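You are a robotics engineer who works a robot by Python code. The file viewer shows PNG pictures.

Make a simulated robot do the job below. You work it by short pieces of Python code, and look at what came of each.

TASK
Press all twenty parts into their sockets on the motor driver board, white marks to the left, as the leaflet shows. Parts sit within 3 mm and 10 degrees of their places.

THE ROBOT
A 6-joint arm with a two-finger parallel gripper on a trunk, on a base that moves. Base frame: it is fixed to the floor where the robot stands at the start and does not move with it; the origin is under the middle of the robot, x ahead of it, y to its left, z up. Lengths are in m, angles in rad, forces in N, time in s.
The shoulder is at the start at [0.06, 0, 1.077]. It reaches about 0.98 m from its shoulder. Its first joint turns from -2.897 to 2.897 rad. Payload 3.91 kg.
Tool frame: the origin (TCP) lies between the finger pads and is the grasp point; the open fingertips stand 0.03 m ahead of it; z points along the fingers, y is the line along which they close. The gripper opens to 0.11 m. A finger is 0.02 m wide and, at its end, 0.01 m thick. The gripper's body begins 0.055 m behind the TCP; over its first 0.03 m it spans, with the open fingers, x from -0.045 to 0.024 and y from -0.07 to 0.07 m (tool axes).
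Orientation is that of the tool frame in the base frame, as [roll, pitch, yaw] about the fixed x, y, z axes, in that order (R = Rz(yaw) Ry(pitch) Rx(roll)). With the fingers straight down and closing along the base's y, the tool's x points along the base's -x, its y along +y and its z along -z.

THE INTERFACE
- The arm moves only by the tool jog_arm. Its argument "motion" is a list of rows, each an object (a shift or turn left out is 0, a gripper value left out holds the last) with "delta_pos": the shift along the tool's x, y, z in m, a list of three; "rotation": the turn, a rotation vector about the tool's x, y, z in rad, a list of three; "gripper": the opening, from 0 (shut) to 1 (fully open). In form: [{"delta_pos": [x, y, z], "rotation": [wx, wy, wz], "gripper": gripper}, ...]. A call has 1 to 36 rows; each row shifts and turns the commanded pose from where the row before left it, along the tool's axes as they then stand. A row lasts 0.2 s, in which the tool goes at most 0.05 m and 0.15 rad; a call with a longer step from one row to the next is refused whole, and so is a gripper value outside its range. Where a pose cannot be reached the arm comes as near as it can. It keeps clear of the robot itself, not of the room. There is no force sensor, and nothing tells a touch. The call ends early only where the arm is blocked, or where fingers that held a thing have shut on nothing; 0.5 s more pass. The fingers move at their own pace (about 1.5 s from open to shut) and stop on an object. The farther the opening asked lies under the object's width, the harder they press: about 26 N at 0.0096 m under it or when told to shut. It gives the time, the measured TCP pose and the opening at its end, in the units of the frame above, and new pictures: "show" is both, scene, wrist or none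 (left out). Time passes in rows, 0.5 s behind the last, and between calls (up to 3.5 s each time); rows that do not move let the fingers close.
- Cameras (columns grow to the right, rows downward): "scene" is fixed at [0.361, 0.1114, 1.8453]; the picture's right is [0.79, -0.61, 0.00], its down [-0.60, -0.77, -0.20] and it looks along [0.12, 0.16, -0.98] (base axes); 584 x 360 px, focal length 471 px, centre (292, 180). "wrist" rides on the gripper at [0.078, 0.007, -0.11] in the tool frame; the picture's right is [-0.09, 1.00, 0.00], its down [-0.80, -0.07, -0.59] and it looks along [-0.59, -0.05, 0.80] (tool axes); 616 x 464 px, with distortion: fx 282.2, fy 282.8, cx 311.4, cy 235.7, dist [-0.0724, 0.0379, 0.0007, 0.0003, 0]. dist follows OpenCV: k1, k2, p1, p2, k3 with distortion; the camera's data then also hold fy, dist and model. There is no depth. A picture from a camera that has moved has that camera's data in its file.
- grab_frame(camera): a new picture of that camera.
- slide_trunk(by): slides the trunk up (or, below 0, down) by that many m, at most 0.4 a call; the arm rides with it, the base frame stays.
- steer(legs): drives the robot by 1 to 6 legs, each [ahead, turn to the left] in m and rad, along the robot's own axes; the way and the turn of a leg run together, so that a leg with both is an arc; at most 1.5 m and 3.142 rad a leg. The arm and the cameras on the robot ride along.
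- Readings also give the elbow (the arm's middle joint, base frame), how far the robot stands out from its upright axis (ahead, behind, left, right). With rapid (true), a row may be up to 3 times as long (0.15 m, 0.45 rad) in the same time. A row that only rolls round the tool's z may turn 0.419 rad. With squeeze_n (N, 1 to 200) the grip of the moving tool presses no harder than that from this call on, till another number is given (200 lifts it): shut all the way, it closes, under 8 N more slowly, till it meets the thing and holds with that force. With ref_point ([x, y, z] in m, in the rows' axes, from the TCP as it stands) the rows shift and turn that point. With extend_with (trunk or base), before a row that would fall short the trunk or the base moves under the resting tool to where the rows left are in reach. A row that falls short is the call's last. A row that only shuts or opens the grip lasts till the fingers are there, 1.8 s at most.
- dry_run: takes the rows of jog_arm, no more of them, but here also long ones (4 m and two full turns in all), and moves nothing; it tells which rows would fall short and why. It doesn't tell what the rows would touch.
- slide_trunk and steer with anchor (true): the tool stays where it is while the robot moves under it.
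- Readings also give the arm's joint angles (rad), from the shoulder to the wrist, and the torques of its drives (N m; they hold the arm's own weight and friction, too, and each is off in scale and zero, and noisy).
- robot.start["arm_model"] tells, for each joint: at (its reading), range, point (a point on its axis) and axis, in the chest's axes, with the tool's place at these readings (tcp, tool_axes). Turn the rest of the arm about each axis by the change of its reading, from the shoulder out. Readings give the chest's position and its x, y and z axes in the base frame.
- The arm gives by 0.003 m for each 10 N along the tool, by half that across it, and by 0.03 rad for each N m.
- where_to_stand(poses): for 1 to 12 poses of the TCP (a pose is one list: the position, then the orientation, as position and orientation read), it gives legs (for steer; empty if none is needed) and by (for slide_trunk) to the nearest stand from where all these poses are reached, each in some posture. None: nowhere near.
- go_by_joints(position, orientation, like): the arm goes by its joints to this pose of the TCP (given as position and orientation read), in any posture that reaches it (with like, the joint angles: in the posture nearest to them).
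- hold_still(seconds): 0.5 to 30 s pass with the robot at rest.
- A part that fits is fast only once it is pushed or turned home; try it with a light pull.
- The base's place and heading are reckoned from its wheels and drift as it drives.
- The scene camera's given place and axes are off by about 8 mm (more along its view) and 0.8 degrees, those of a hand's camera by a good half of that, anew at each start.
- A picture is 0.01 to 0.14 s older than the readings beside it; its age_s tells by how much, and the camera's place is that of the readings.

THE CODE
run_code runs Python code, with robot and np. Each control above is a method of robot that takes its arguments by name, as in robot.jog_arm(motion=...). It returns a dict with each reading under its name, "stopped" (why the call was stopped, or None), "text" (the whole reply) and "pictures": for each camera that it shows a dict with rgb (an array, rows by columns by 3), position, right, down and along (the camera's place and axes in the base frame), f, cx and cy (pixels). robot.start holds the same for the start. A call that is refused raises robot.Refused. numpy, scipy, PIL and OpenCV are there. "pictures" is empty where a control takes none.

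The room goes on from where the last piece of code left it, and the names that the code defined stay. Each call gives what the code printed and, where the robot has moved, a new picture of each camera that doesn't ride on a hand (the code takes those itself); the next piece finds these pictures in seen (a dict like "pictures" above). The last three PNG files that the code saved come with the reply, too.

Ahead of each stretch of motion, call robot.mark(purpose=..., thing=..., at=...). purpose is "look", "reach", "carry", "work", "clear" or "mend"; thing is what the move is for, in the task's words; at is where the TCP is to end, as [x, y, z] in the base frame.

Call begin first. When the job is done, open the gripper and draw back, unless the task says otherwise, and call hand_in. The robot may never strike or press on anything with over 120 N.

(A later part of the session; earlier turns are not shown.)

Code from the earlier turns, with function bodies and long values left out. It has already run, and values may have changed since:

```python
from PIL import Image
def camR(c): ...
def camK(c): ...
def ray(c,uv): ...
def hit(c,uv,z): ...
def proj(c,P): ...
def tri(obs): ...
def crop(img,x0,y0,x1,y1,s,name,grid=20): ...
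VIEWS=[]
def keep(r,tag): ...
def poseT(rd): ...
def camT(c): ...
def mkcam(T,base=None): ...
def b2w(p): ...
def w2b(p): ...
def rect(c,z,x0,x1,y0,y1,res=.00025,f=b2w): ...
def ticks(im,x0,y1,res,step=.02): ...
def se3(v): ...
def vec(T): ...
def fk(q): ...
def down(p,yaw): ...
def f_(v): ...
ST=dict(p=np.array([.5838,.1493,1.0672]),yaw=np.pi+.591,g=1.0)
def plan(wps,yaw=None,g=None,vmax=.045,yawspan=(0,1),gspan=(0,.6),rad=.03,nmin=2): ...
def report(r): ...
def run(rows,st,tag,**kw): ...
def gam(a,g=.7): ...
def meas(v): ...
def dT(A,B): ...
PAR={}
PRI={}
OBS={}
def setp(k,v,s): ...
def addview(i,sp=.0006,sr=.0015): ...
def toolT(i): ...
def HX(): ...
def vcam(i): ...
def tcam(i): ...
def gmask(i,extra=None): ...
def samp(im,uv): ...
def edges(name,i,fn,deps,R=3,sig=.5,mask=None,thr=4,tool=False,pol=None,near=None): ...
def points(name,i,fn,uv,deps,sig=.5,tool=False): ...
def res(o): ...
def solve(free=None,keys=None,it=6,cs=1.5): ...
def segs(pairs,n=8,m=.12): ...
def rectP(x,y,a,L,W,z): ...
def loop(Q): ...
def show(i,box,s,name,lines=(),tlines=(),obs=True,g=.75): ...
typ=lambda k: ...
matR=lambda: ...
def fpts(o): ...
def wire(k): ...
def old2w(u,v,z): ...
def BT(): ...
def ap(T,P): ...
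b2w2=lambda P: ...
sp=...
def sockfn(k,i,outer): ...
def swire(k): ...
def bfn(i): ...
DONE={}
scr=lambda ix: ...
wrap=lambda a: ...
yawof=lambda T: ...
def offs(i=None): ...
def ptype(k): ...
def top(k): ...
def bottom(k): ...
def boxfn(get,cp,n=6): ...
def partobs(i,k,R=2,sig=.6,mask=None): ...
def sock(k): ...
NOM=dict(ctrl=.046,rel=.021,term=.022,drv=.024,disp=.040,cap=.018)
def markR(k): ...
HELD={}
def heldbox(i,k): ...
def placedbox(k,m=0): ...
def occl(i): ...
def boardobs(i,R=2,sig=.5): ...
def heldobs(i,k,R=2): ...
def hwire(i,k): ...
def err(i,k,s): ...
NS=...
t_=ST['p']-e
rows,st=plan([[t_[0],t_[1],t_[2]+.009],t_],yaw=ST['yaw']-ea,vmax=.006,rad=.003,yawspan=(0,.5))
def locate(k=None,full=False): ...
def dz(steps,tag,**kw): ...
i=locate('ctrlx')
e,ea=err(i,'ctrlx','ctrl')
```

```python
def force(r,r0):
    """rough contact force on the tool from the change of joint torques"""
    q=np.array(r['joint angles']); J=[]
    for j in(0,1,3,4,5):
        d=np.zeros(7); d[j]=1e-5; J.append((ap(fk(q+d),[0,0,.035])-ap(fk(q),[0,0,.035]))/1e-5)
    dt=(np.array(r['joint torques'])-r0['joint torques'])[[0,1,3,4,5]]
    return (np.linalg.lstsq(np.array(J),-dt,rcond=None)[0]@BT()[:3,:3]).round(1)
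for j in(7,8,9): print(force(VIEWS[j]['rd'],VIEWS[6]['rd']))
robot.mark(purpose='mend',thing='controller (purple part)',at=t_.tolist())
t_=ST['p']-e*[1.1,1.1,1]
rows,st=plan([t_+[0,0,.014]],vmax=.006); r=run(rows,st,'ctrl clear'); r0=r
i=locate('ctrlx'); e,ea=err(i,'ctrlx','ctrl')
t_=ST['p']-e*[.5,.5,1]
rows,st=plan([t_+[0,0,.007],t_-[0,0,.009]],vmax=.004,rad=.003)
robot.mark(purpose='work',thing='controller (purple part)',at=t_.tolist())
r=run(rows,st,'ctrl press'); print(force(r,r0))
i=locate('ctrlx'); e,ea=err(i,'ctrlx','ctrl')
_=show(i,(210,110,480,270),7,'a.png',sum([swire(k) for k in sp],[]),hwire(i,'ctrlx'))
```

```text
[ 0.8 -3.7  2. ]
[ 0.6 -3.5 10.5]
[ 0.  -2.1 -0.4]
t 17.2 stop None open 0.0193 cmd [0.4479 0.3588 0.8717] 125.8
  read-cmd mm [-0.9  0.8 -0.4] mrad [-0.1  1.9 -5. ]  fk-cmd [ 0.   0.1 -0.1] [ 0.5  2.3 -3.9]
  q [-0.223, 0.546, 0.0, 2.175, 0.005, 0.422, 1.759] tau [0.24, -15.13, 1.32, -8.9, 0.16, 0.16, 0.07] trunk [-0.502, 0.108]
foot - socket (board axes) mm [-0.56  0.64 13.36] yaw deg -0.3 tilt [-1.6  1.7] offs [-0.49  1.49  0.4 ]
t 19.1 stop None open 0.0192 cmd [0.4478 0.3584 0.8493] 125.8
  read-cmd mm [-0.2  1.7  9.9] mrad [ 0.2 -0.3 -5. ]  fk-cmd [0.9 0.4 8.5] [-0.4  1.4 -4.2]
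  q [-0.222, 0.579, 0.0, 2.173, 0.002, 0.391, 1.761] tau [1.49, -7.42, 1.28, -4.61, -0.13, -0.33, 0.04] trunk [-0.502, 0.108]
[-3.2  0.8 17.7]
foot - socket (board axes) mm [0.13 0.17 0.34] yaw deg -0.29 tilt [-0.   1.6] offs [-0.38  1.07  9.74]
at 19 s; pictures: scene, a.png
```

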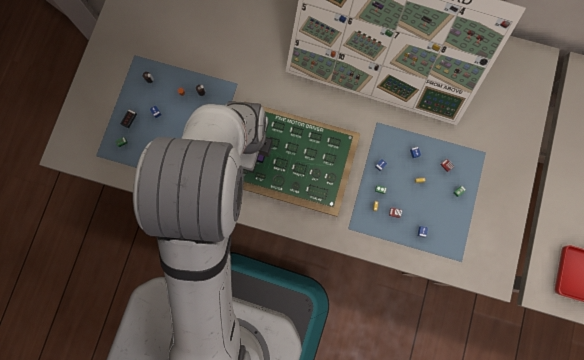

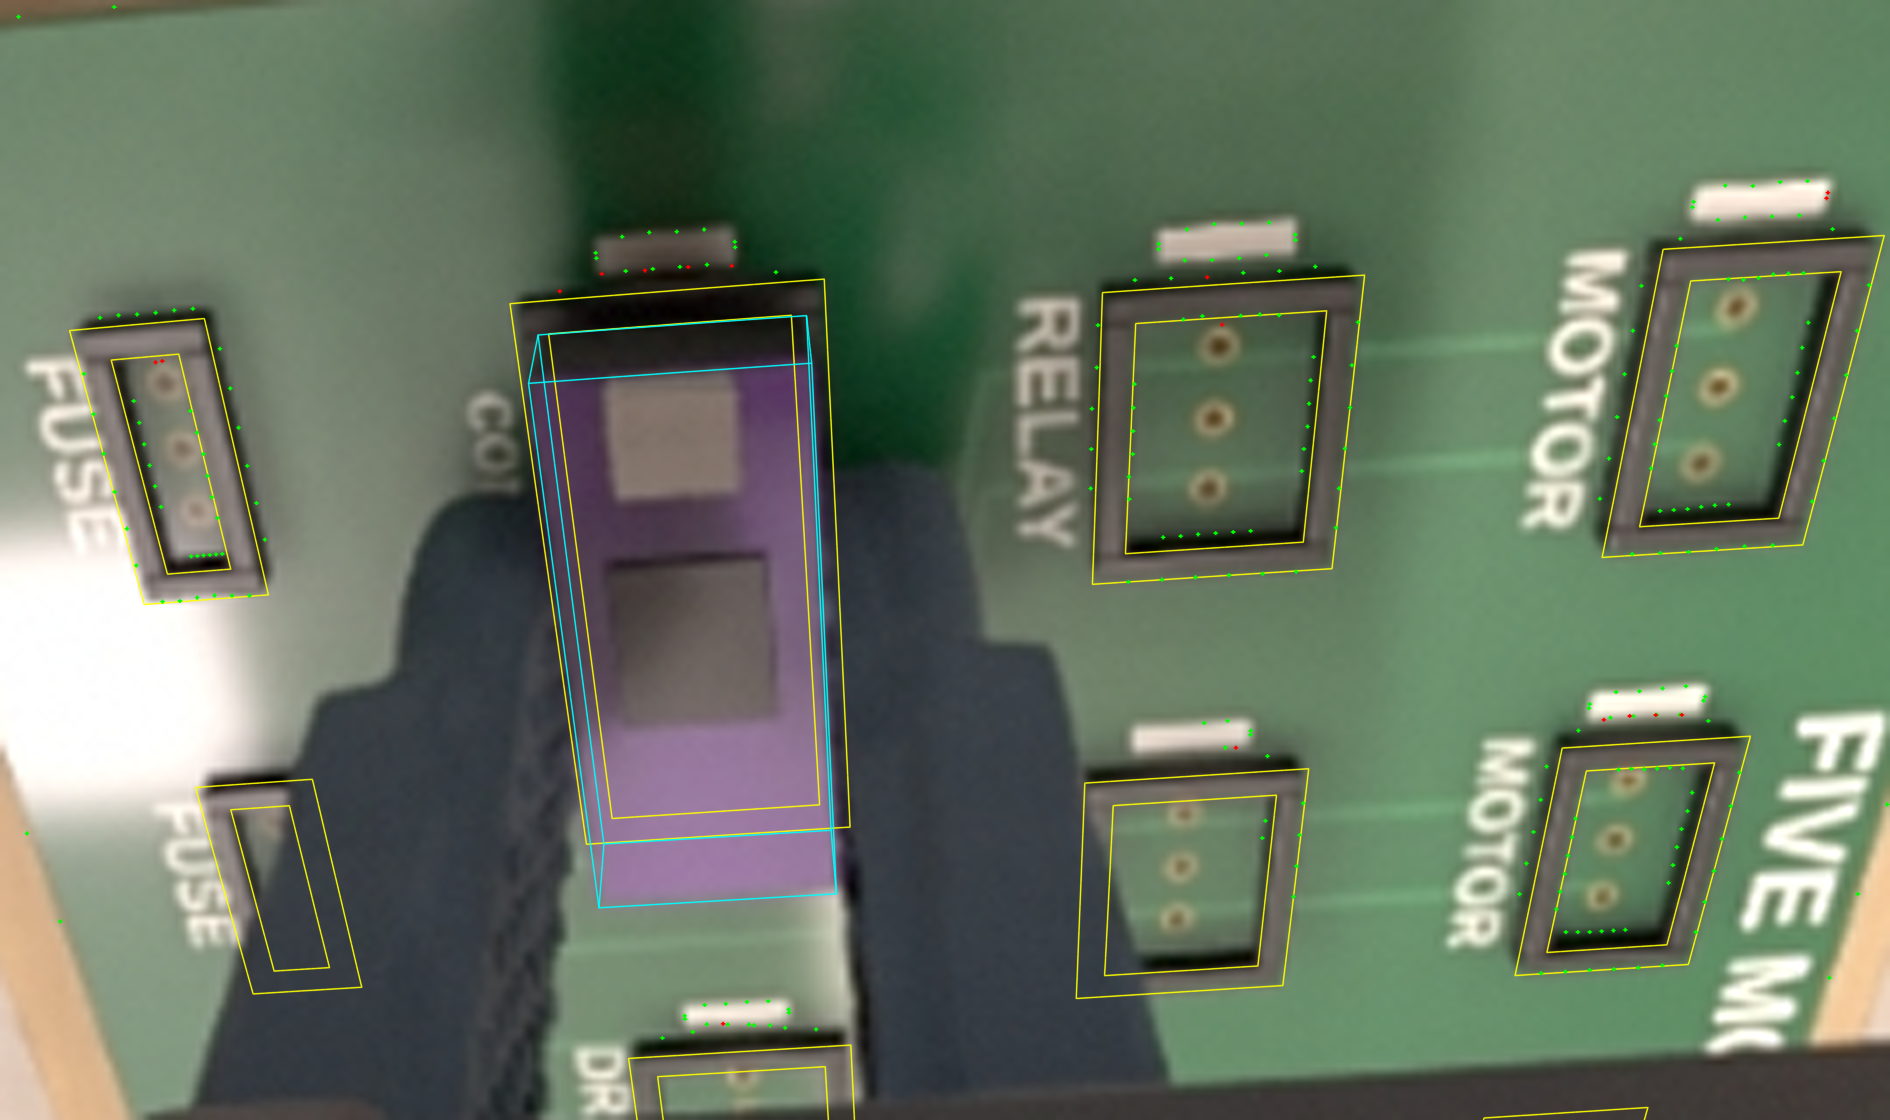

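```python
r=dz([.005,.004,.0025],'ctrl pull'); print(force(r,r0))
i=locate('ctrlx'); e,ea=err(i,'ctrlx','ctrl')
_=show(i,(210,110,480,270),5,'a.png',sum([swire(k) for k in sp],[]),hwire(i,'ctrlx'))
```

```text
t 20.2 stop None open 0.0192 cmd [0.4478 0.3584 0.8608] 125.8
  read-cmd mm [-1.  -0.4  1. ] mrad [ 1.5  3.  -5. ]  fk-cmd [ 0.6 -0.3  0.1] [ 1.1  4.3 -3.6]
  q [-0.22, 0.571, 0.0, 2.175, 0.01, 0.398, 1.751] tau [0.89, -16.12, 1.25, -8.42, 0.05, 0.16, 0.07] trunk [-0.502, 0.108]
[-1.8  1.2 -3. ]
foot - socket (board axes) mm [0.46 0.43 2.48] yaw deg -0.28 tilt [-3.3  1.9] offs [0.05 0.96 0.38]
at 20 s; pictures: scene, a.png
```

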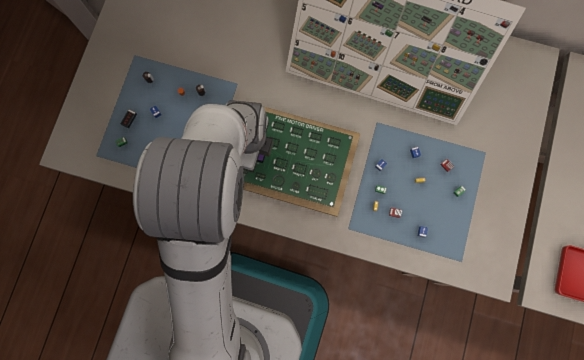

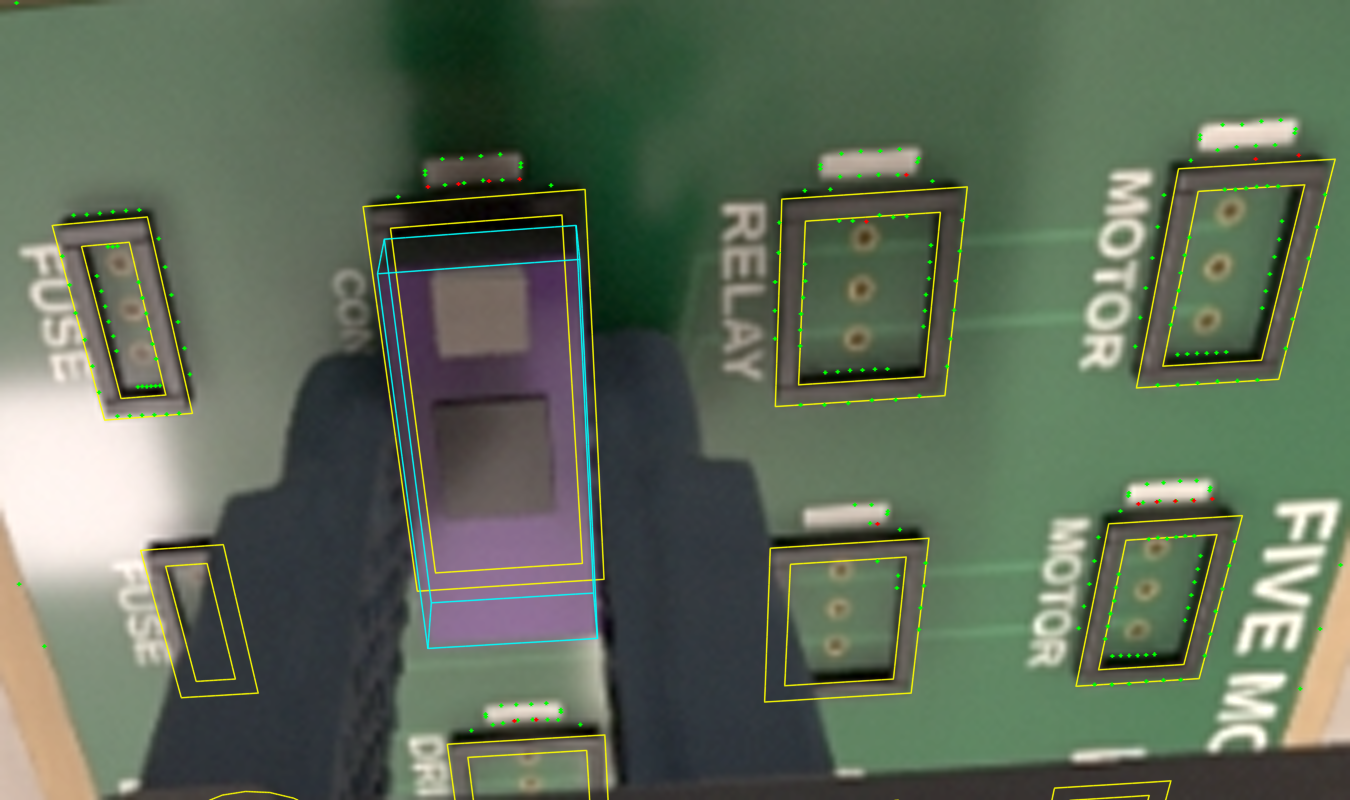

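```python
robot.mark(purpose='mend',thing='controller (purple part)',at=t_.tolist())
t_=ST['p']-e*[.5,.5,1]
rows,st=plan([t_+[0,0,.02]],vmax=.008); r=run(rows,st,'ctrl clear')
i=locate('ctrlx'); e,ea=err(i,'ctrlx','ctrl')
t_=ST['p']-e*[.5,.5,1]
robot.mark(purpose='work',thing='controller (purple part)',at=t_.tolist())
rows,st=plan([t_+[0,0,.0055]],vmax=.006); r0=run(rows,st,'ctrl down'); i=locate('ctrlx'); e,ea=err(i,'ctrlx','ctrl')
for steps in([-.002,-.0015],[-.002,-.002],[-.003,-.003,-.002],[-.003,-.003]):
    r=dz(steps,'ctrl press'); print('F',force(r,r0)); i=locate('ctrlx'); e,ea=err(i,'ctrlx','ctrl')
    if r['stopped']: break
_=show(i,(210,110,480,270),7,'a.png',sum([swire(k) for k in sp],[]),hwire(i,'ctrlx'))
```

```text
t 21.5 stop None open 0.0192 cmd [0.4475 0.3584 0.8784] 125.8
  read-cmd mm [-0.3 -0.5  1.2] mrad [-0.1  1.9 -5. ]  fk-cmd [ 1.1 -0.6  0.2] [ 0.6  2.4 -3.9]
  q [-0.22, 0.529, 0.0, 2.176, 0.005, 0.438, 1.756] tau [0.28, -15.84, 1.37, -8.35, 0.18, 0.05, 0.06] trunk [-0.502, 0.108]
foot - socket (board axes) mm [ 0.91  0.03 20.29] yaw deg -0.3 tilt [-2.5  2.3] offs [0.29 0.29 0.66]
t 22.7 stop None open 0.0192 cmd [0.4472 0.3588 0.8636] 125.8
  read-cmd mm [0.6 1.  0.4] mrad [-0.1  1.9 -5. ]  fk-cmd [ 0.5 -0.2  1. ] [ 0.5  2.3 -4. ]
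  q [-0.223, 0.562, 0.0, 2.176, 0.005, 0.405, 1.759] tau [0.16, -15.31, 1.34, -8.7, 0.18, 0.09, 0.08] trunk [-0.502, 0.108]
foot - socket (board axes) mm [-0.35  0.08  6.25] yaw deg -0.29 tilt [-2.   1.1] offs [-0.13  0.99  1.42]
t 23.4 stop None open 0.0192 cmd [0.4472 0.3588 0.8601] 125.8
  read-cmd mm [0.3 0.6 0.1] mrad [-0.1  1.9 -5. ]  fk-cmd [0.6 0.  0.4] [ 0.4  2.2 -4. ]
  q [-0.223, 0.572, 0.0, 2.175, 0.005, 0.396, 1.759] tau [0.22, -15.82, 1.29, -8.48, 0.19, 0.04, 0.07] trunk [-0.502, 0.108]
F [-0.3  0.6 -1.5]
foot - socket (board axes) mm [-0.37  0.32  2.18] yaw deg -0.27 tilt [-2.6  1.4] offs [0.05 1.15 0.84]
t 24.1 stop None open 0.0192 cmd [0.4472 0.3588 0.8561] 125.8
  read-cmd mm [-0.2  0.2  2.5] mrad [ 2.1  2.2 -2. ]  fk-cmd [0.9 0.  2.7] [ 0.6  1.  -4.1]
  q [-0.223, 0.576, 0.0, 2.175, 0.003, 0.391, 1.761] tau [0.16, -14.01, 1.32, -8.41, 0.24, -0.1, 0.12] trunk [-0.502, 0.108]
F [ 0.1 -0.6  3.4]
foot - socket (board axes) mm [-0.28  0.19  0.33] yaw deg -0.26 tilt [-1.  2.] offs [-0.    0.99  2.99]
t 24.9 stop None open 0.0192 cmd [0.4472 0.3588 0.8481] 125.8
  read-cmd mm [-0.3  0.1 10.5] mrad [ 2.   0.7 -4. ]  fk-cmd [1.3 0.7 9.8] [ 1.9  0.9 -4. ]
  q [-0.223, 0.579, 0.0, 2.173, 0.005, 0.389, 1.759] tau [1.39, -7.13, 1.27, -3.14, -0.24, 0.02, 0.08] trunk [-0.502, 0.108]
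F [-3.6  2.9 17.6]
foot - socket (board axes) mm [-0.28  0.2   0.33] yaw deg -0.29 tilt [0. 3.] offs [-0.    1.   10.99]
t 25.6 stop None open 0.0192 cmd [0.4472 0.3588 0.8421] 125.8
  read-cmd mm [-0.3  0.1 16.5] mrad [ 0.3 -0.5 -4. ]  fk-cmd [ 2.1  1.2 14.8] [-0.4  1.4 -5.2]
  q [-0.223, 0.583, 0.0, 2.169, 0.002, 0.391, 1.763] tau [0.32, -2.27, 1.26, 0.23, 0.15, -0.03, 0.08] trunk [-0.502, 0.108]
F [-1.5  5.6 27.8]
foot - socket (board axes) mm [-0.29  0.22  0.32] yaw deg -0.3 tilt [0.8 2. ] offs [ 0.    1.01 16.99]
at 26 s; pictures: scene, a.png
```

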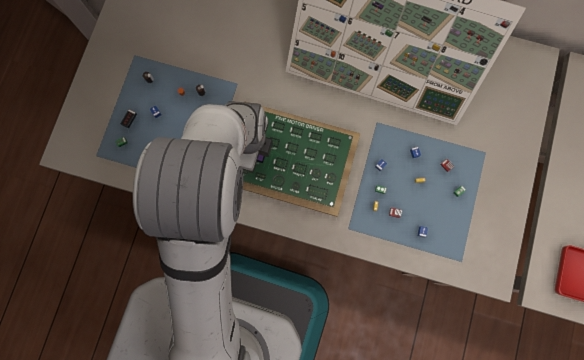

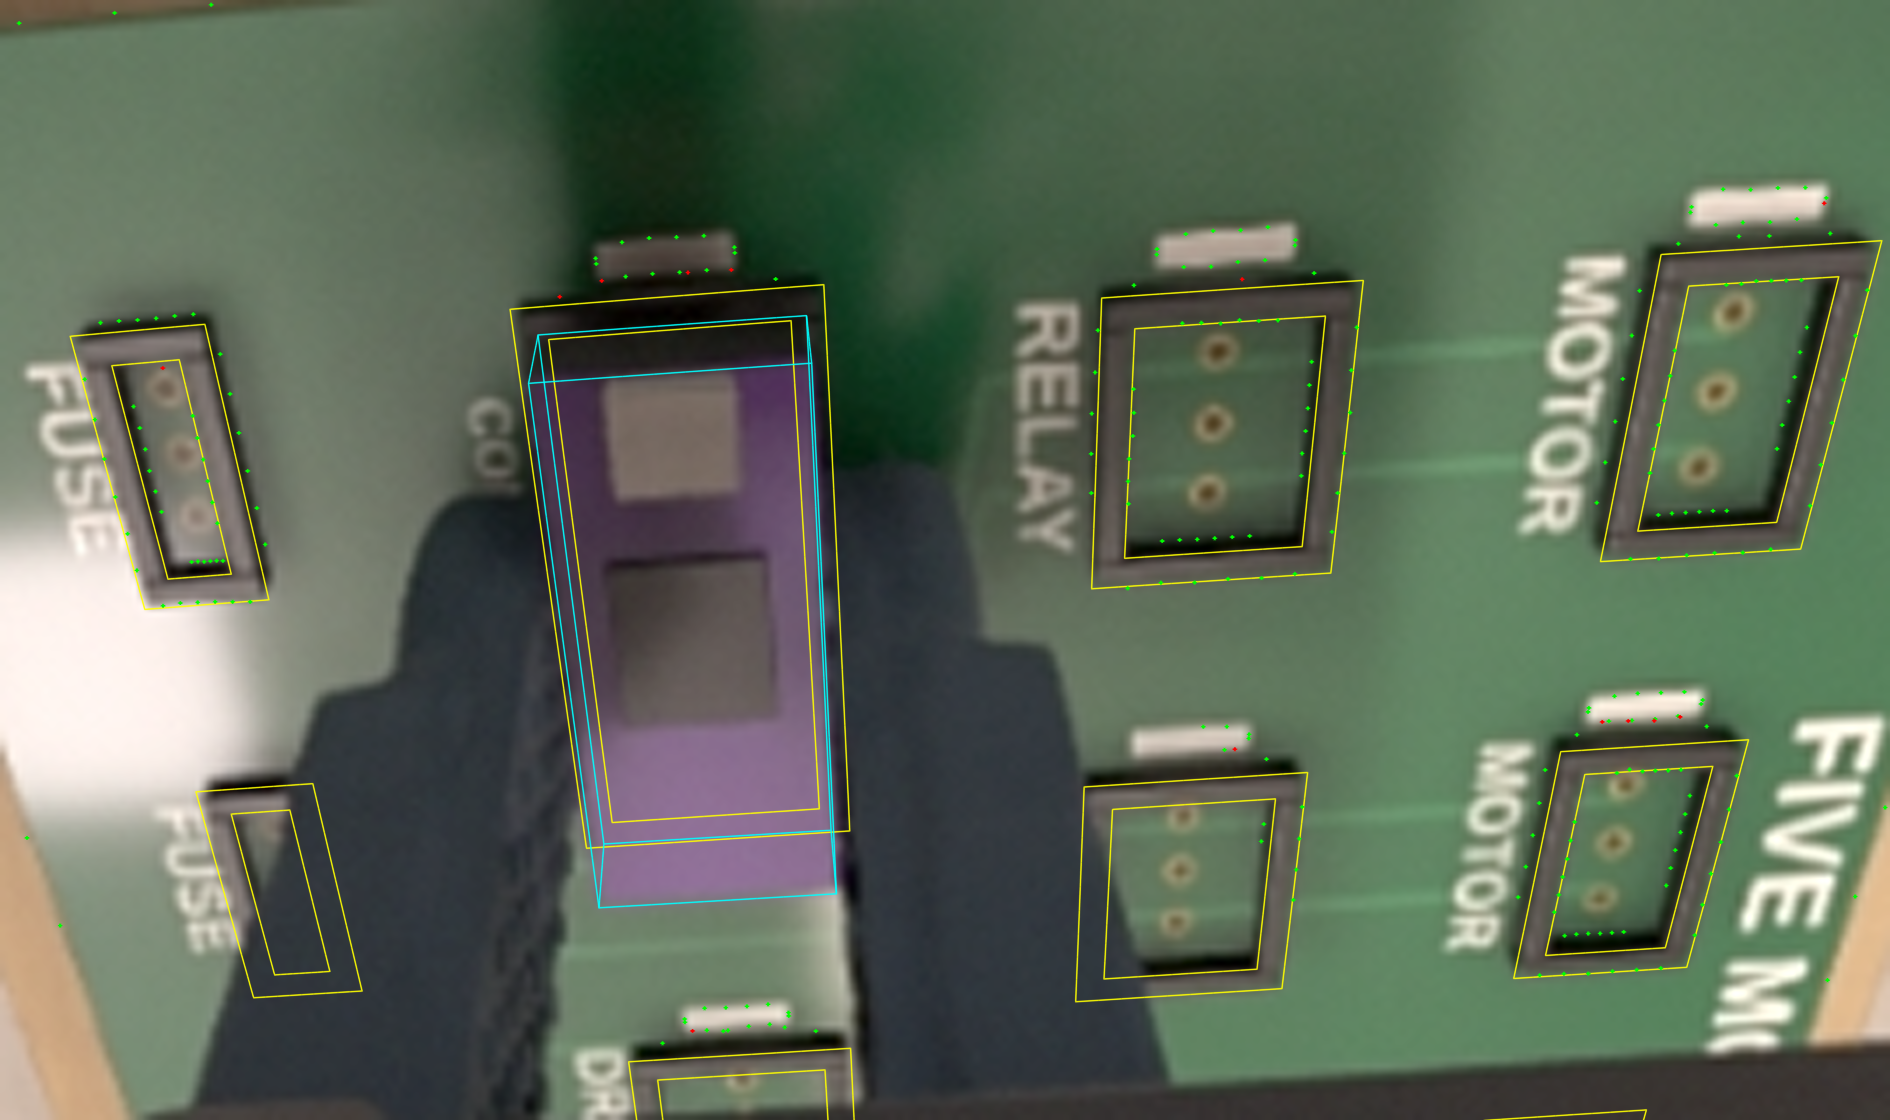

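```python
for steps in([.004,.004,.003,.002],[.001,.001,.0007],[.0004,.0004],[.0003,.0003],[.0003,.0003]):
    r=dz(steps,'ctrl ease'); print('F',force(r,r0)); i=locate('ctrlx'); e,ea=err(i,'ctrlx','ctrl')
    if r['stopped'] or e[2]>.0005: break
```

```text
t 26.4 stop None open 0.0192 cmd [0.4472 0.3588 0.8551] 125.8
  read-cmd mm [-0.3  0.2  3.5] mrad [-0.3  0.5 -4. ]  fk-cmd [ 0.8 -0.1  3.5] [ 1.1  0.  -5.2]
  q [-0.223, 0.576, 0.0, 2.176, 0.002, 0.389, 1.763] tau [0.35, -13.6, 1.35, -5.44, 0.19, 0.25, 0.04] trunk [-0.502, 0.108]
F [-1.3  4.2  1.9]
foot - socket (board axes) mm [-0.28  0.2   0.33] yaw deg -0.29 tilt [0.4 1.8] offs [-0.01  1.    3.99]
t 27.2 stop None open 0.0192 cmd [0.4472 0.3588 0.8578] 125.8
  read-cmd mm [-0.5 -0.2  0.9] mrad [-1.3  3.5 -3. ]  fk-cmd [0.7 0.1 1.7] [ 1.9  0.9 -4. ]
  q [-0.223, 0.574, 0.0, 2.176, 0.005, 0.391, 1.759] tau [0.3, -15.55, 1.35, -8.13, 0.33, 0.1, 0.05] trunk [-0.502, 0.108]
F [-0.5  1.  -1.1]
foot - socket (board axes) mm [-0.18 -0.19  0.37] yaw deg -0.25 tilt [-1.5  1.6] offs [-0.25  0.69  1.33]
t 27.7 stop None open 0.0192 cmd [0.4472 0.3588 0.8586] 125.8
  read-cmd mm [0.8 1.  0.4] mrad [ 2.1  2.2 -5. ]  fk-cmd [ 0.4 -0.2  0.9] [ 0.4  2.2 -3. ]
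  q [-0.223, 0.574, 0.0, 2.176, 0.005, 0.393, 1.758] tau [0.25, -15.11, 1.24, -8.08, 0.16, 0.01, 0.09] trunk [-0.502, 0.108]
F [-0.4  0.7  0.1]
foot - socket (board axes) mm [-0.22 -0.03  0.95] yaw deg -0.26 tilt [-2.5  1.8] offs [-0.14  0.81  1.12]
at 28 s; pictures: scene
```

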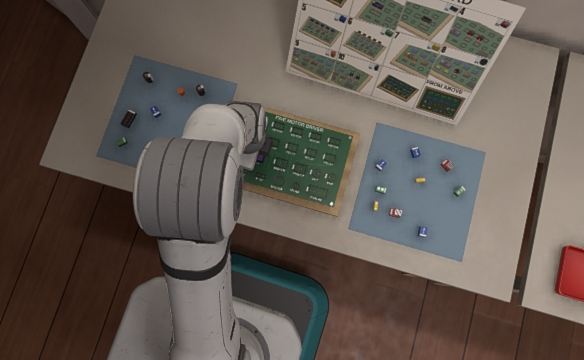

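```python
robot.mark(purpose='mend',thing='controller (purple part)',at=t_.tolist())
r=dz([.005,.006,.003,-.003,-.005,-.004,-.003,-.002],'ctrl reseat'); print('F',force(r,r0)); i=locate('ctrlx'); e,ea=err(i,'ctrlx','ctrl')
if e[2]<.001:
    robot.mark(purpose='work',thing='controller (purple part)',at=t_.tolist())
    r=dz([-.005,-.005,-.005,-.004,-.003,-.002,0],'ctrl press'); print('F',force(r,r0)); i=locate('ctrlx'); e,ea=err(i,'ctrlx','ctrl')
_=show(i,(210,110,480,270),7,'a.png',sum([swire(k) for k in sp],[]),hwire(i,'ctrlx'))
```

```text
t 29.5 stop None open 0.0192 cmd [0.4472 0.3588 0.8556] 125.8
  read-cmd mm [-0.2  1.4  3.2] mrad [ 2.6 -0.1 -5. ]  fk-cmd [ 0.8 -0.1  3. ] [ 1.1  0.  -5.2]
  q [-0.223, 0.576, 0.0, 2.176, 0.002, 0.389, 1.763] tau [-0.05, -13.33, 1.31, -6.94, 0.22, 0.13, 0.1] trunk [-0.502, 0.108]
F [0.2 1.7 3.9]
foot - socket (board axes) mm [-0.3  -0.07  0.34] yaw deg -0.28 tilt [-0.2  2.1] offs [-0.23  0.86  3.5 ]
t 31.1 stop stopped in row 6: the arm was blocked; the commanded pose is now the measured one open 0.0196 cmd [0.4472 0.3588 0.8316] 125.8
  read-cmd mm [-0.4  0.9 27.8] mrad [-3.5  3.1 -3. ]  fk-cmd [ 1.5  0.6 27.6] [-4.7  5.5 -3.2]
  q [-0.223, 0.578, 0.0, 2.168, 0.002, 0.403, 1.761] tau [-0.09, -14.47, 1.35, -10.7, 0.28, -0.94, 0.09] trunk [-0.503, 0.107]
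F [ 1.5 -4.7  4.8]
foot - socket (board axes) mm [-0.46  0.51  0.4 ] yaw deg -0.27 tilt [-4.9 -2.5] offs [ 0.17  1.35 27.57]
at 31 s; pictures: scene, a.png
```

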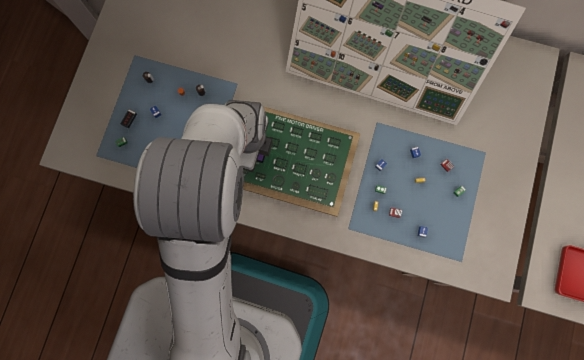

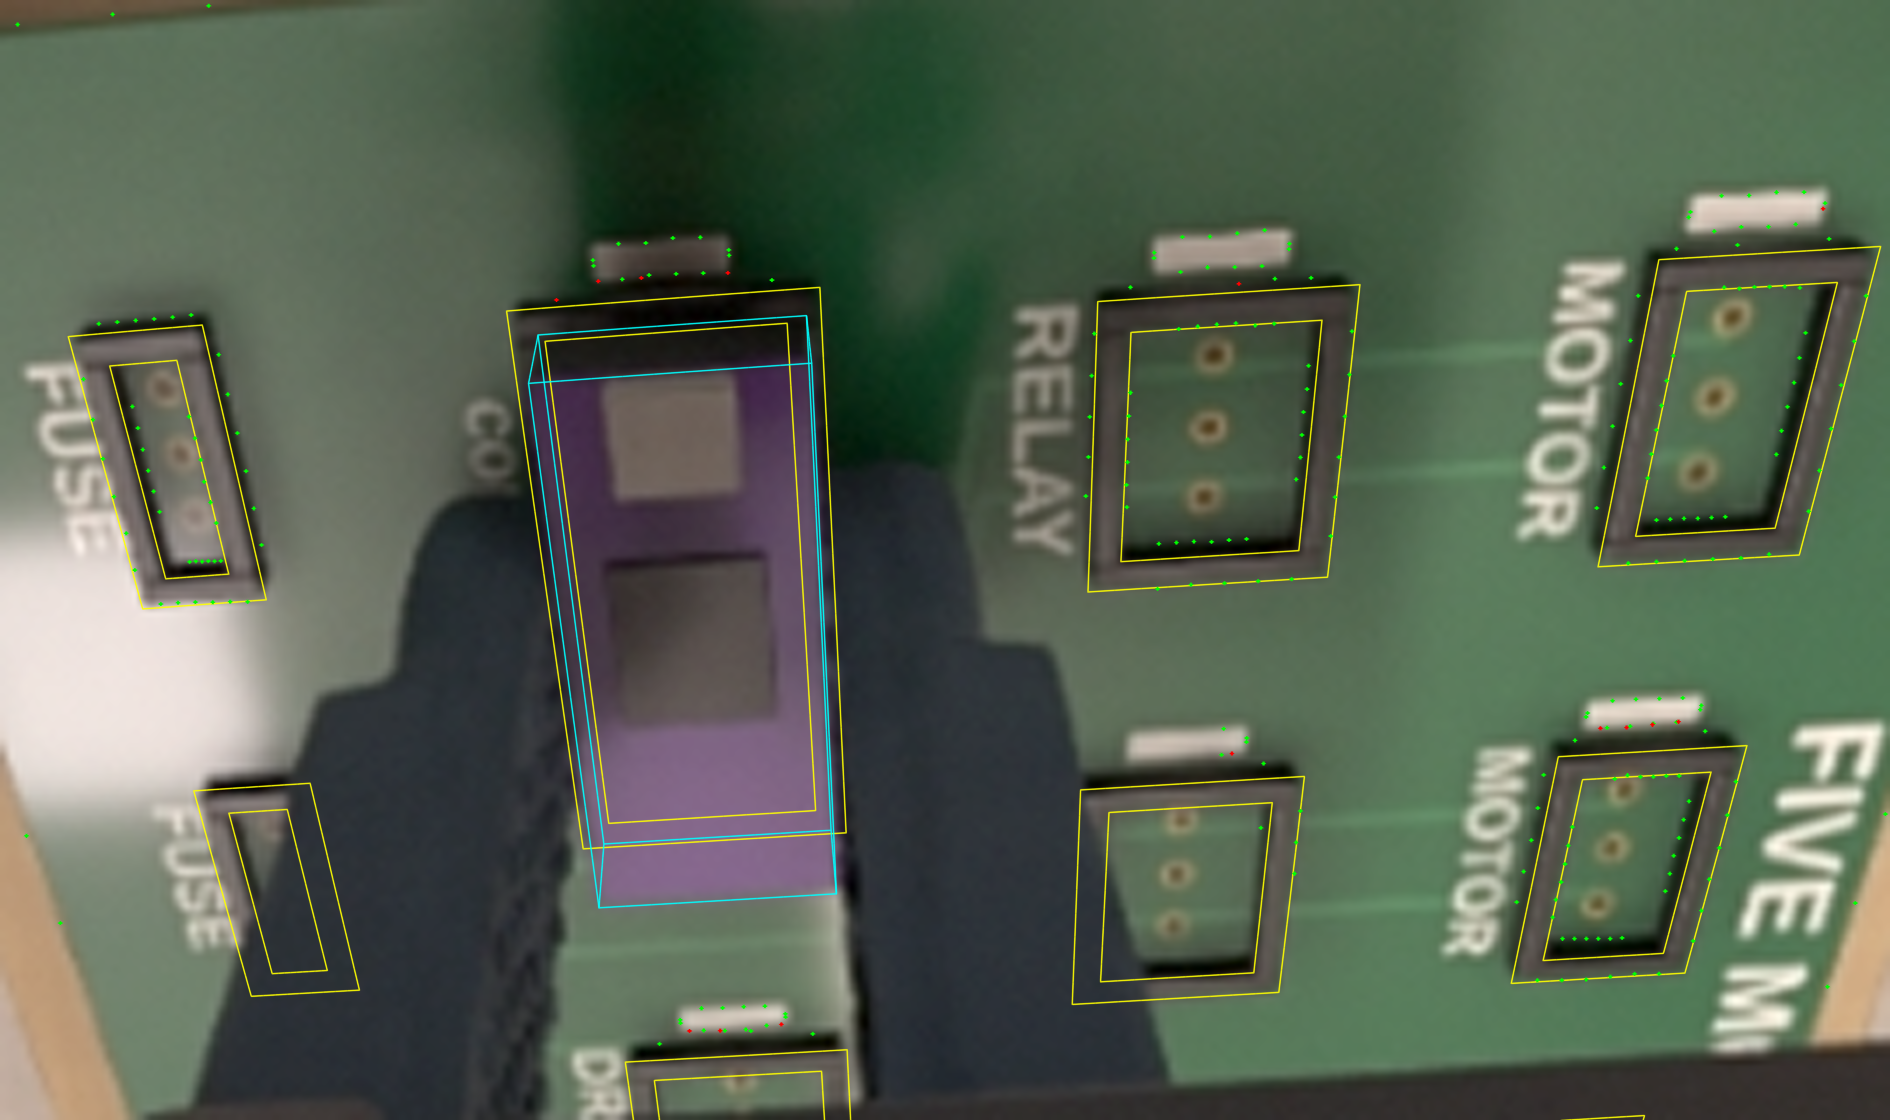

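```python
ST['p']=np.array(r['position'])+0; VIEWS[-1]['cmd']=down(ST['p'],ST['yaw'])
robot.mark(purpose='work',thing='controller (purple part)',at=ST['p'].tolist())
r=run([dict(gripper=.028/.11),{},{}],dict(g=.028/.11),'ctrl released'); print('F',force(r,r0)); DONE['ctrl']=len(VIEWS)-1
i=locate()
def seated(i,k,R=2):
    t=typ(k); setp('q'+k,[0,0,0,0],[.002,.002,.05,.002]); d=PAR[t]
    def get():
        x,y,a,z=PAR['q'+k]; return [b2w2(rectP(PAR['s'+k][0]+x,PAR['s'+k][1]+y,np.pi+a,d[0],d[1],z+h)) for h in(d[2],PAR['pin'][0])]
    for R_ in(R,1.2): edges('q'+k,i,boxfn(get,vcam(i)['position'],8),['q'+k],R_,.5); solve(['q'+k],it=3)
    OBS.pop(('q'+k,i),None); q=PAR['q'+k]; print(k,'seat dx,dy,dz mm',(q[[0,1,3]]*1e3).round(2),'deg',np.degrees(q[2]).round(2)); a,b=get(); return loop(a)+loop(b)
w=seated(i,'ctrl'); err(i,'ctrlx','ctrl')
_=show(i,(230,120,400,270),7,'a.png',w+swire('ctrl'))
r=run([dict(gripper=0.)],dict(g=0.),'ctrl regrip'); print('F',force(r,r0)); i=locate('ctrlx'); e,ea=err(i,'ctrlx','ctrl')
r=dz([.0007,.0007,.0005],'ctrl pull'); print('F',force(r,r0)); i=locate('ctrlx'); e,ea=err(i,'ctrlx','ctrl')
_=show(i,(230,120,400,270),7,'b.png',swire('ctrl'),hwire(i,'ctrlx'))
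```

```text
t 32.0 stop None open 0.0281 cmd [0.4468 0.3597 0.8594] 125.8
  read-cmd mm [ 1.   1.9 -0.8] mrad [ 0.9 -1.3 -2. ]  fk-cmd [ 3.3  0.9 -0.6] [ 1.3 -1.2 -3.4]
  q [-0.223, 0.579, 0.0, 2.168, 0.0, 0.393, 1.763] tau [-0.01, -14.11, 1.35, -6.01, 0.21, 0.31, 0.15] trunk [-0.503, 0.107]
F [-0.3  3.8  0.9]
ctrl seat dx,dy,dz mm [ 0.31  0.22 -0.32] deg 0.07
foot - socket (board axes) mm [-0.91  3.52  0.41] yaw deg -0.26 tilt [1.6 2.3] offs [ 2.74  2.54 -0.25]
t 33.9 stop None open 0.0199 cmd [0.4468 0.3597 0.8594] 125.8
  read-cmd mm [ 0.7  0.2 -0.3] mrad [-2.7  3.7 -2. ]  fk-cmd [ 1.9  0.8 -0.6] [-1.8  2.8 -3.2]
  q [-0.225, 0.579, 0.0, 2.168, 0.002, 0.398, 1.763] tau [0.64, -14.54, 1.25, -8.94, 0.11, -0.42, 0.04] trunk [-0.503, 0.107]
F [-0.8 -1.6  2.7]
foot - socket (board axes) mm [-0.91  1.55  0.34] yaw deg -0.27 tilt [-3.2 -1.5] offs [ 1.17  1.42 -0.32]
t 34.5 stop None open 0.0198 cmd [0.4468 0.3597 0.8613] 125.8
  read-cmd mm [ 0.7  0.3 -2.1] mrad [-3.9  5.3 -2. ]  fk-cmd [ 2.5  0.3 -2.5] [-1.8  2.8 -3.2]
  q [-0.223, 0.579, 0.0, 2.168, 0.002, 0.398, 1.761] tau [1.09, -15.93, 1.29, -10.23, -0.28, -0.47, 0.18] trunk [-0.503, 0.107]
F [-1.8 -3.   0.1]
foot - socket (board axes) mm [-0.9   1.57  0.35] yaw deg -0.27 tilt [-3.8 -1.8] offs [ 1.19  1.42 -2.21]
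at 35 s; pictures: scene, a.png, b.png
```

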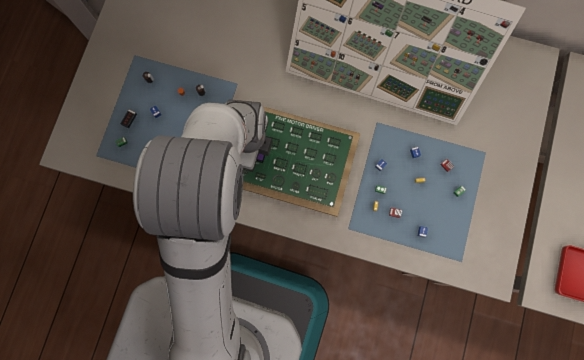

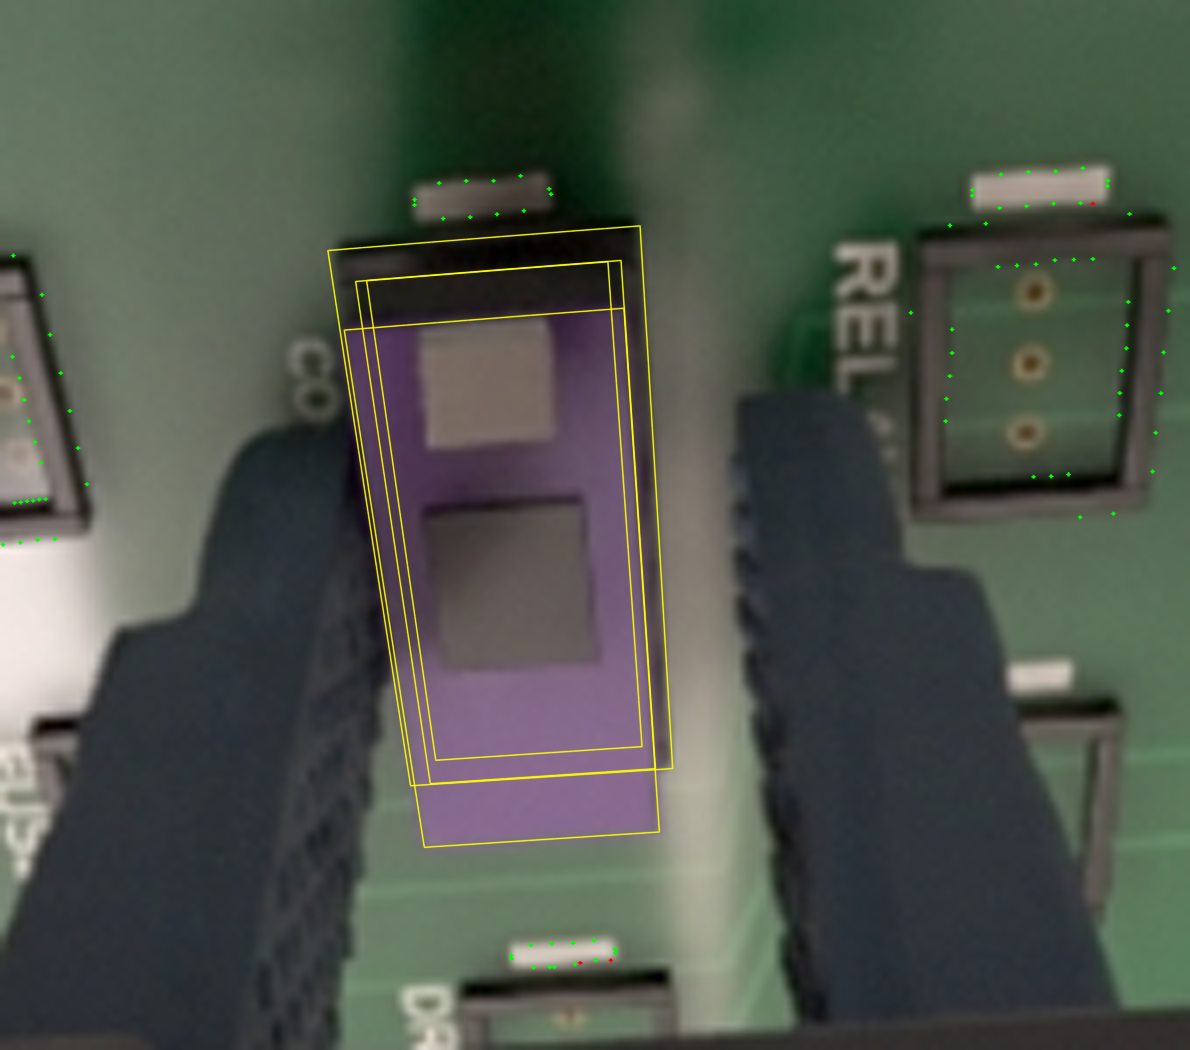

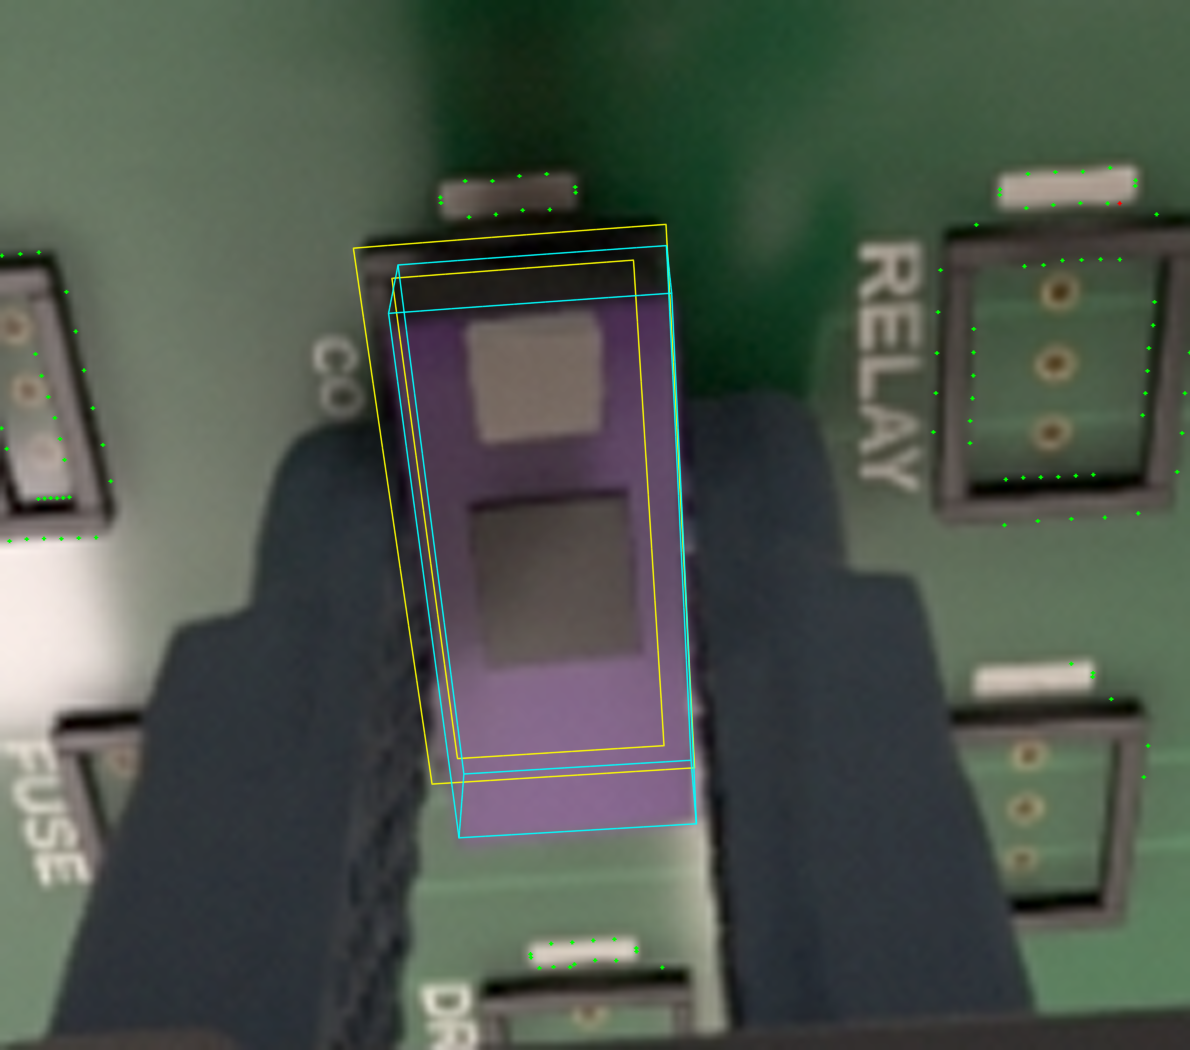

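```python
robot.mark(purpose='mend',thing='controller (purple part)',at=(ST['p']+[0,0,.0035]).tolist())
t_=ST['p']+BT()[:3,:3]@np.array([.0007,-.0021,.0035])
rows,st=plan([t_],g=.027/.11,nmin=3); rows=[dict(gripper=.027/.11)]+rows
r=run(rows,st,'ctrl higher'); print('F',force(r,r0)); i=locate(); w=seated(i,'ctrl'); err(i,'ctrlx','ctrl')
_=show(i,(230,120,400,270),7,'a.png',w+swire('ctrl'))
```

```text
t 35.7 stop None open 0.0267 cmd [0.4455 0.3579 0.8648] 125.8
  read-cmd mm [ 1.   2.8 -3.4] mrad [-2.7  3.7 -2. ]  fk-cmd [ 2.7  1.9 -3.2] [-2.3  2.2 -3.4]
  q [-0.225, 0.571, 0.0, 2.171, 0.0, 0.403, 1.765] tau [0.32, -16.17, 1.3, -8.46, 0.23, 0.18, 0.05] trunk [-0.503, 0.107]
F [-0.5  1.  -2.6]
ctrl seat dx,dy,dz mm [ 0.73  0.03 -1.79] deg -0.12
foot - socket (board axes) mm [-0.79  0.53  3.05] yaw deg -0.25 tilt [-2.9 -1.6] offs [ 1.71  2.52 -3.02]
at 36 s; pictures: scene, a.png
```

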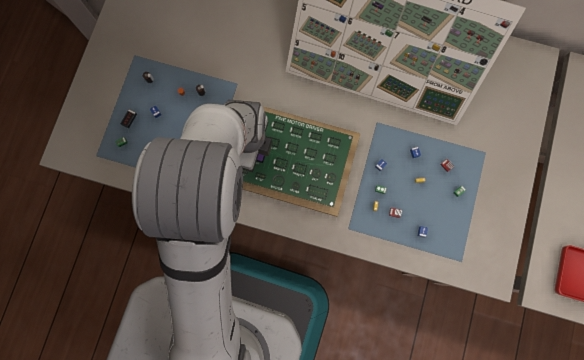

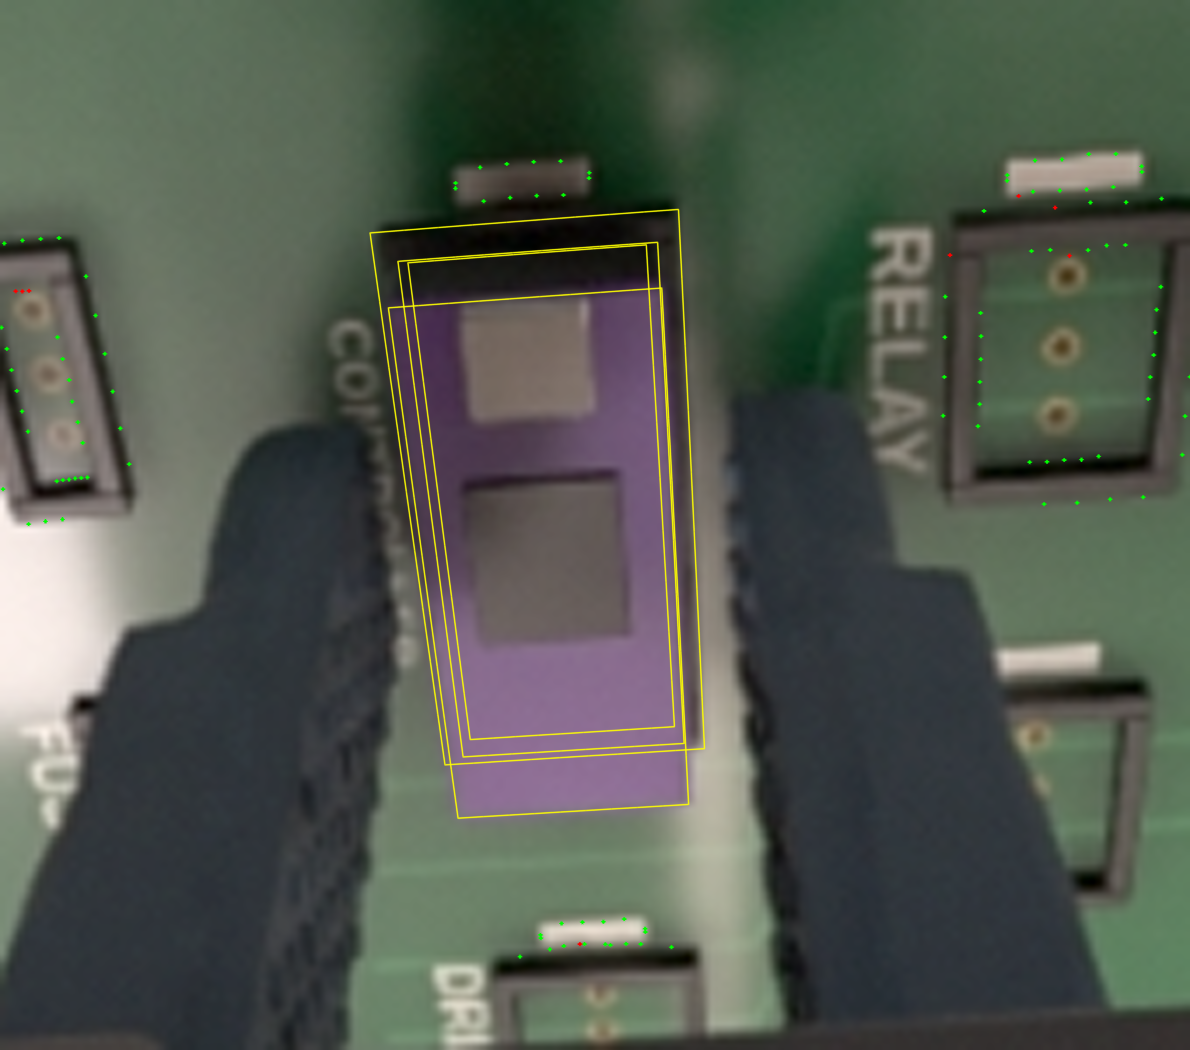

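```python
robot.mark(purpose='work',thing='controller (purple part)',at=ST['p'].tolist())
r=run([dict(gripper=0.)],dict(g=0.),'ctrl regrip'); print('F',force(r,r0)); i=locate(); e,ea=err(i,'ctrlx','ctrl'); w=seated(i,'ctrl'); ia=i
for steps in([-.002,-.002],[-.002,-.002]):
    r=dz(steps,'ctrl press'); print('F',force(r,r0)); i=locate(); e,ea=err(i,'ctrlx','ctrl'); w=seated(i,'ctrl')
Image.fromarray(np.hstack([show(j,(250,130,380,260),7,None,w+swire('ctrl')) for j in(ia,i)])).save('a.png')
```

```text
t 36.5 stop None open 0.0193 cmd [0.4455 0.3579 0.8648] 125.8
  read-cmd mm [ 2.2  1.5 -1.5] mrad [-3.9  5.3 -2. ]  fk-cmd [ 1.9  1.1 -2.7] [-3.8  3.6 -3.4]
  q [-0.225, 0.569, 0.0, 2.173, 0.0, 0.405, 1.765] tau [0.16, -15.62, 1.31, -8.49, 0.15, 0.15, 0.09] trunk [-0.503, 0.107]
F [-0.1  0.6 -1. ]
foot - socket (board axes) mm [-0.58 -0.01  4.03] yaw deg -0.25 tilt [-3.5 -2.5] offs [ 1.39  2.04 -2.03]
ctrl seat dx,dy,dz mm [ 0.69  0.   -1.71] deg -0.0
t 37.1 stop None open 0.0193 cmd [0.4455 0.3579 0.8608] 125.8
  read-cmd mm [2.2 1.5 2.5] mrad [-2.7  3.7 -2. ]  fk-cmd [2.4 1.6 0.8] [-3.8  3.6 -3.4]
  q [-0.225, 0.571, 0.0, 2.171, 0.0, 0.405, 1.765] tau [0.16, -11.7, 1.39, -6.74, 0.15, -0.19, 0.1] trunk [-0.503, 0.107]
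F [-0.1  0.5  8.4]
foot - socket (board axes) mm [-0.59 -0.01  4.01] yaw deg -0.26 tilt [-2.9 -2. ] offs [1.39 2.04 1.94]
ctrl seat dx,dy,dz mm [ 0.61  0.   -1.6 ] deg 0.2
t 37.7 stop None open 0.0193 cmd [0.4455 0.3579 0.8568] 125.8
  read-cmd mm [2.2 1.5 6.5] mrad [-2.7  3.7 -2. ]  fk-cmd [3.  2.2 4.8] [-3.1  2.9 -3.4]
  q [-0.225, 0.572, 0.0, 2.169, 0.0, 0.405, 1.765] tau [0.14, -8.28, 1.41, -4.9, 0.12, -0.37, 0.12] trunk [-0.503, 0.107]
F [-0.2  1.  16.3]
foot - socket (board axes) mm [-0.59 -0.    4.03] yaw deg -0.27 tilt [-2.8 -1.7] offs [1.39 2.04 5.96]
ctrl seat dx,dy,dz mm [ 0.57  0.   -1.57] deg 0.47
at 38 s; pictures: scene, a.png
```

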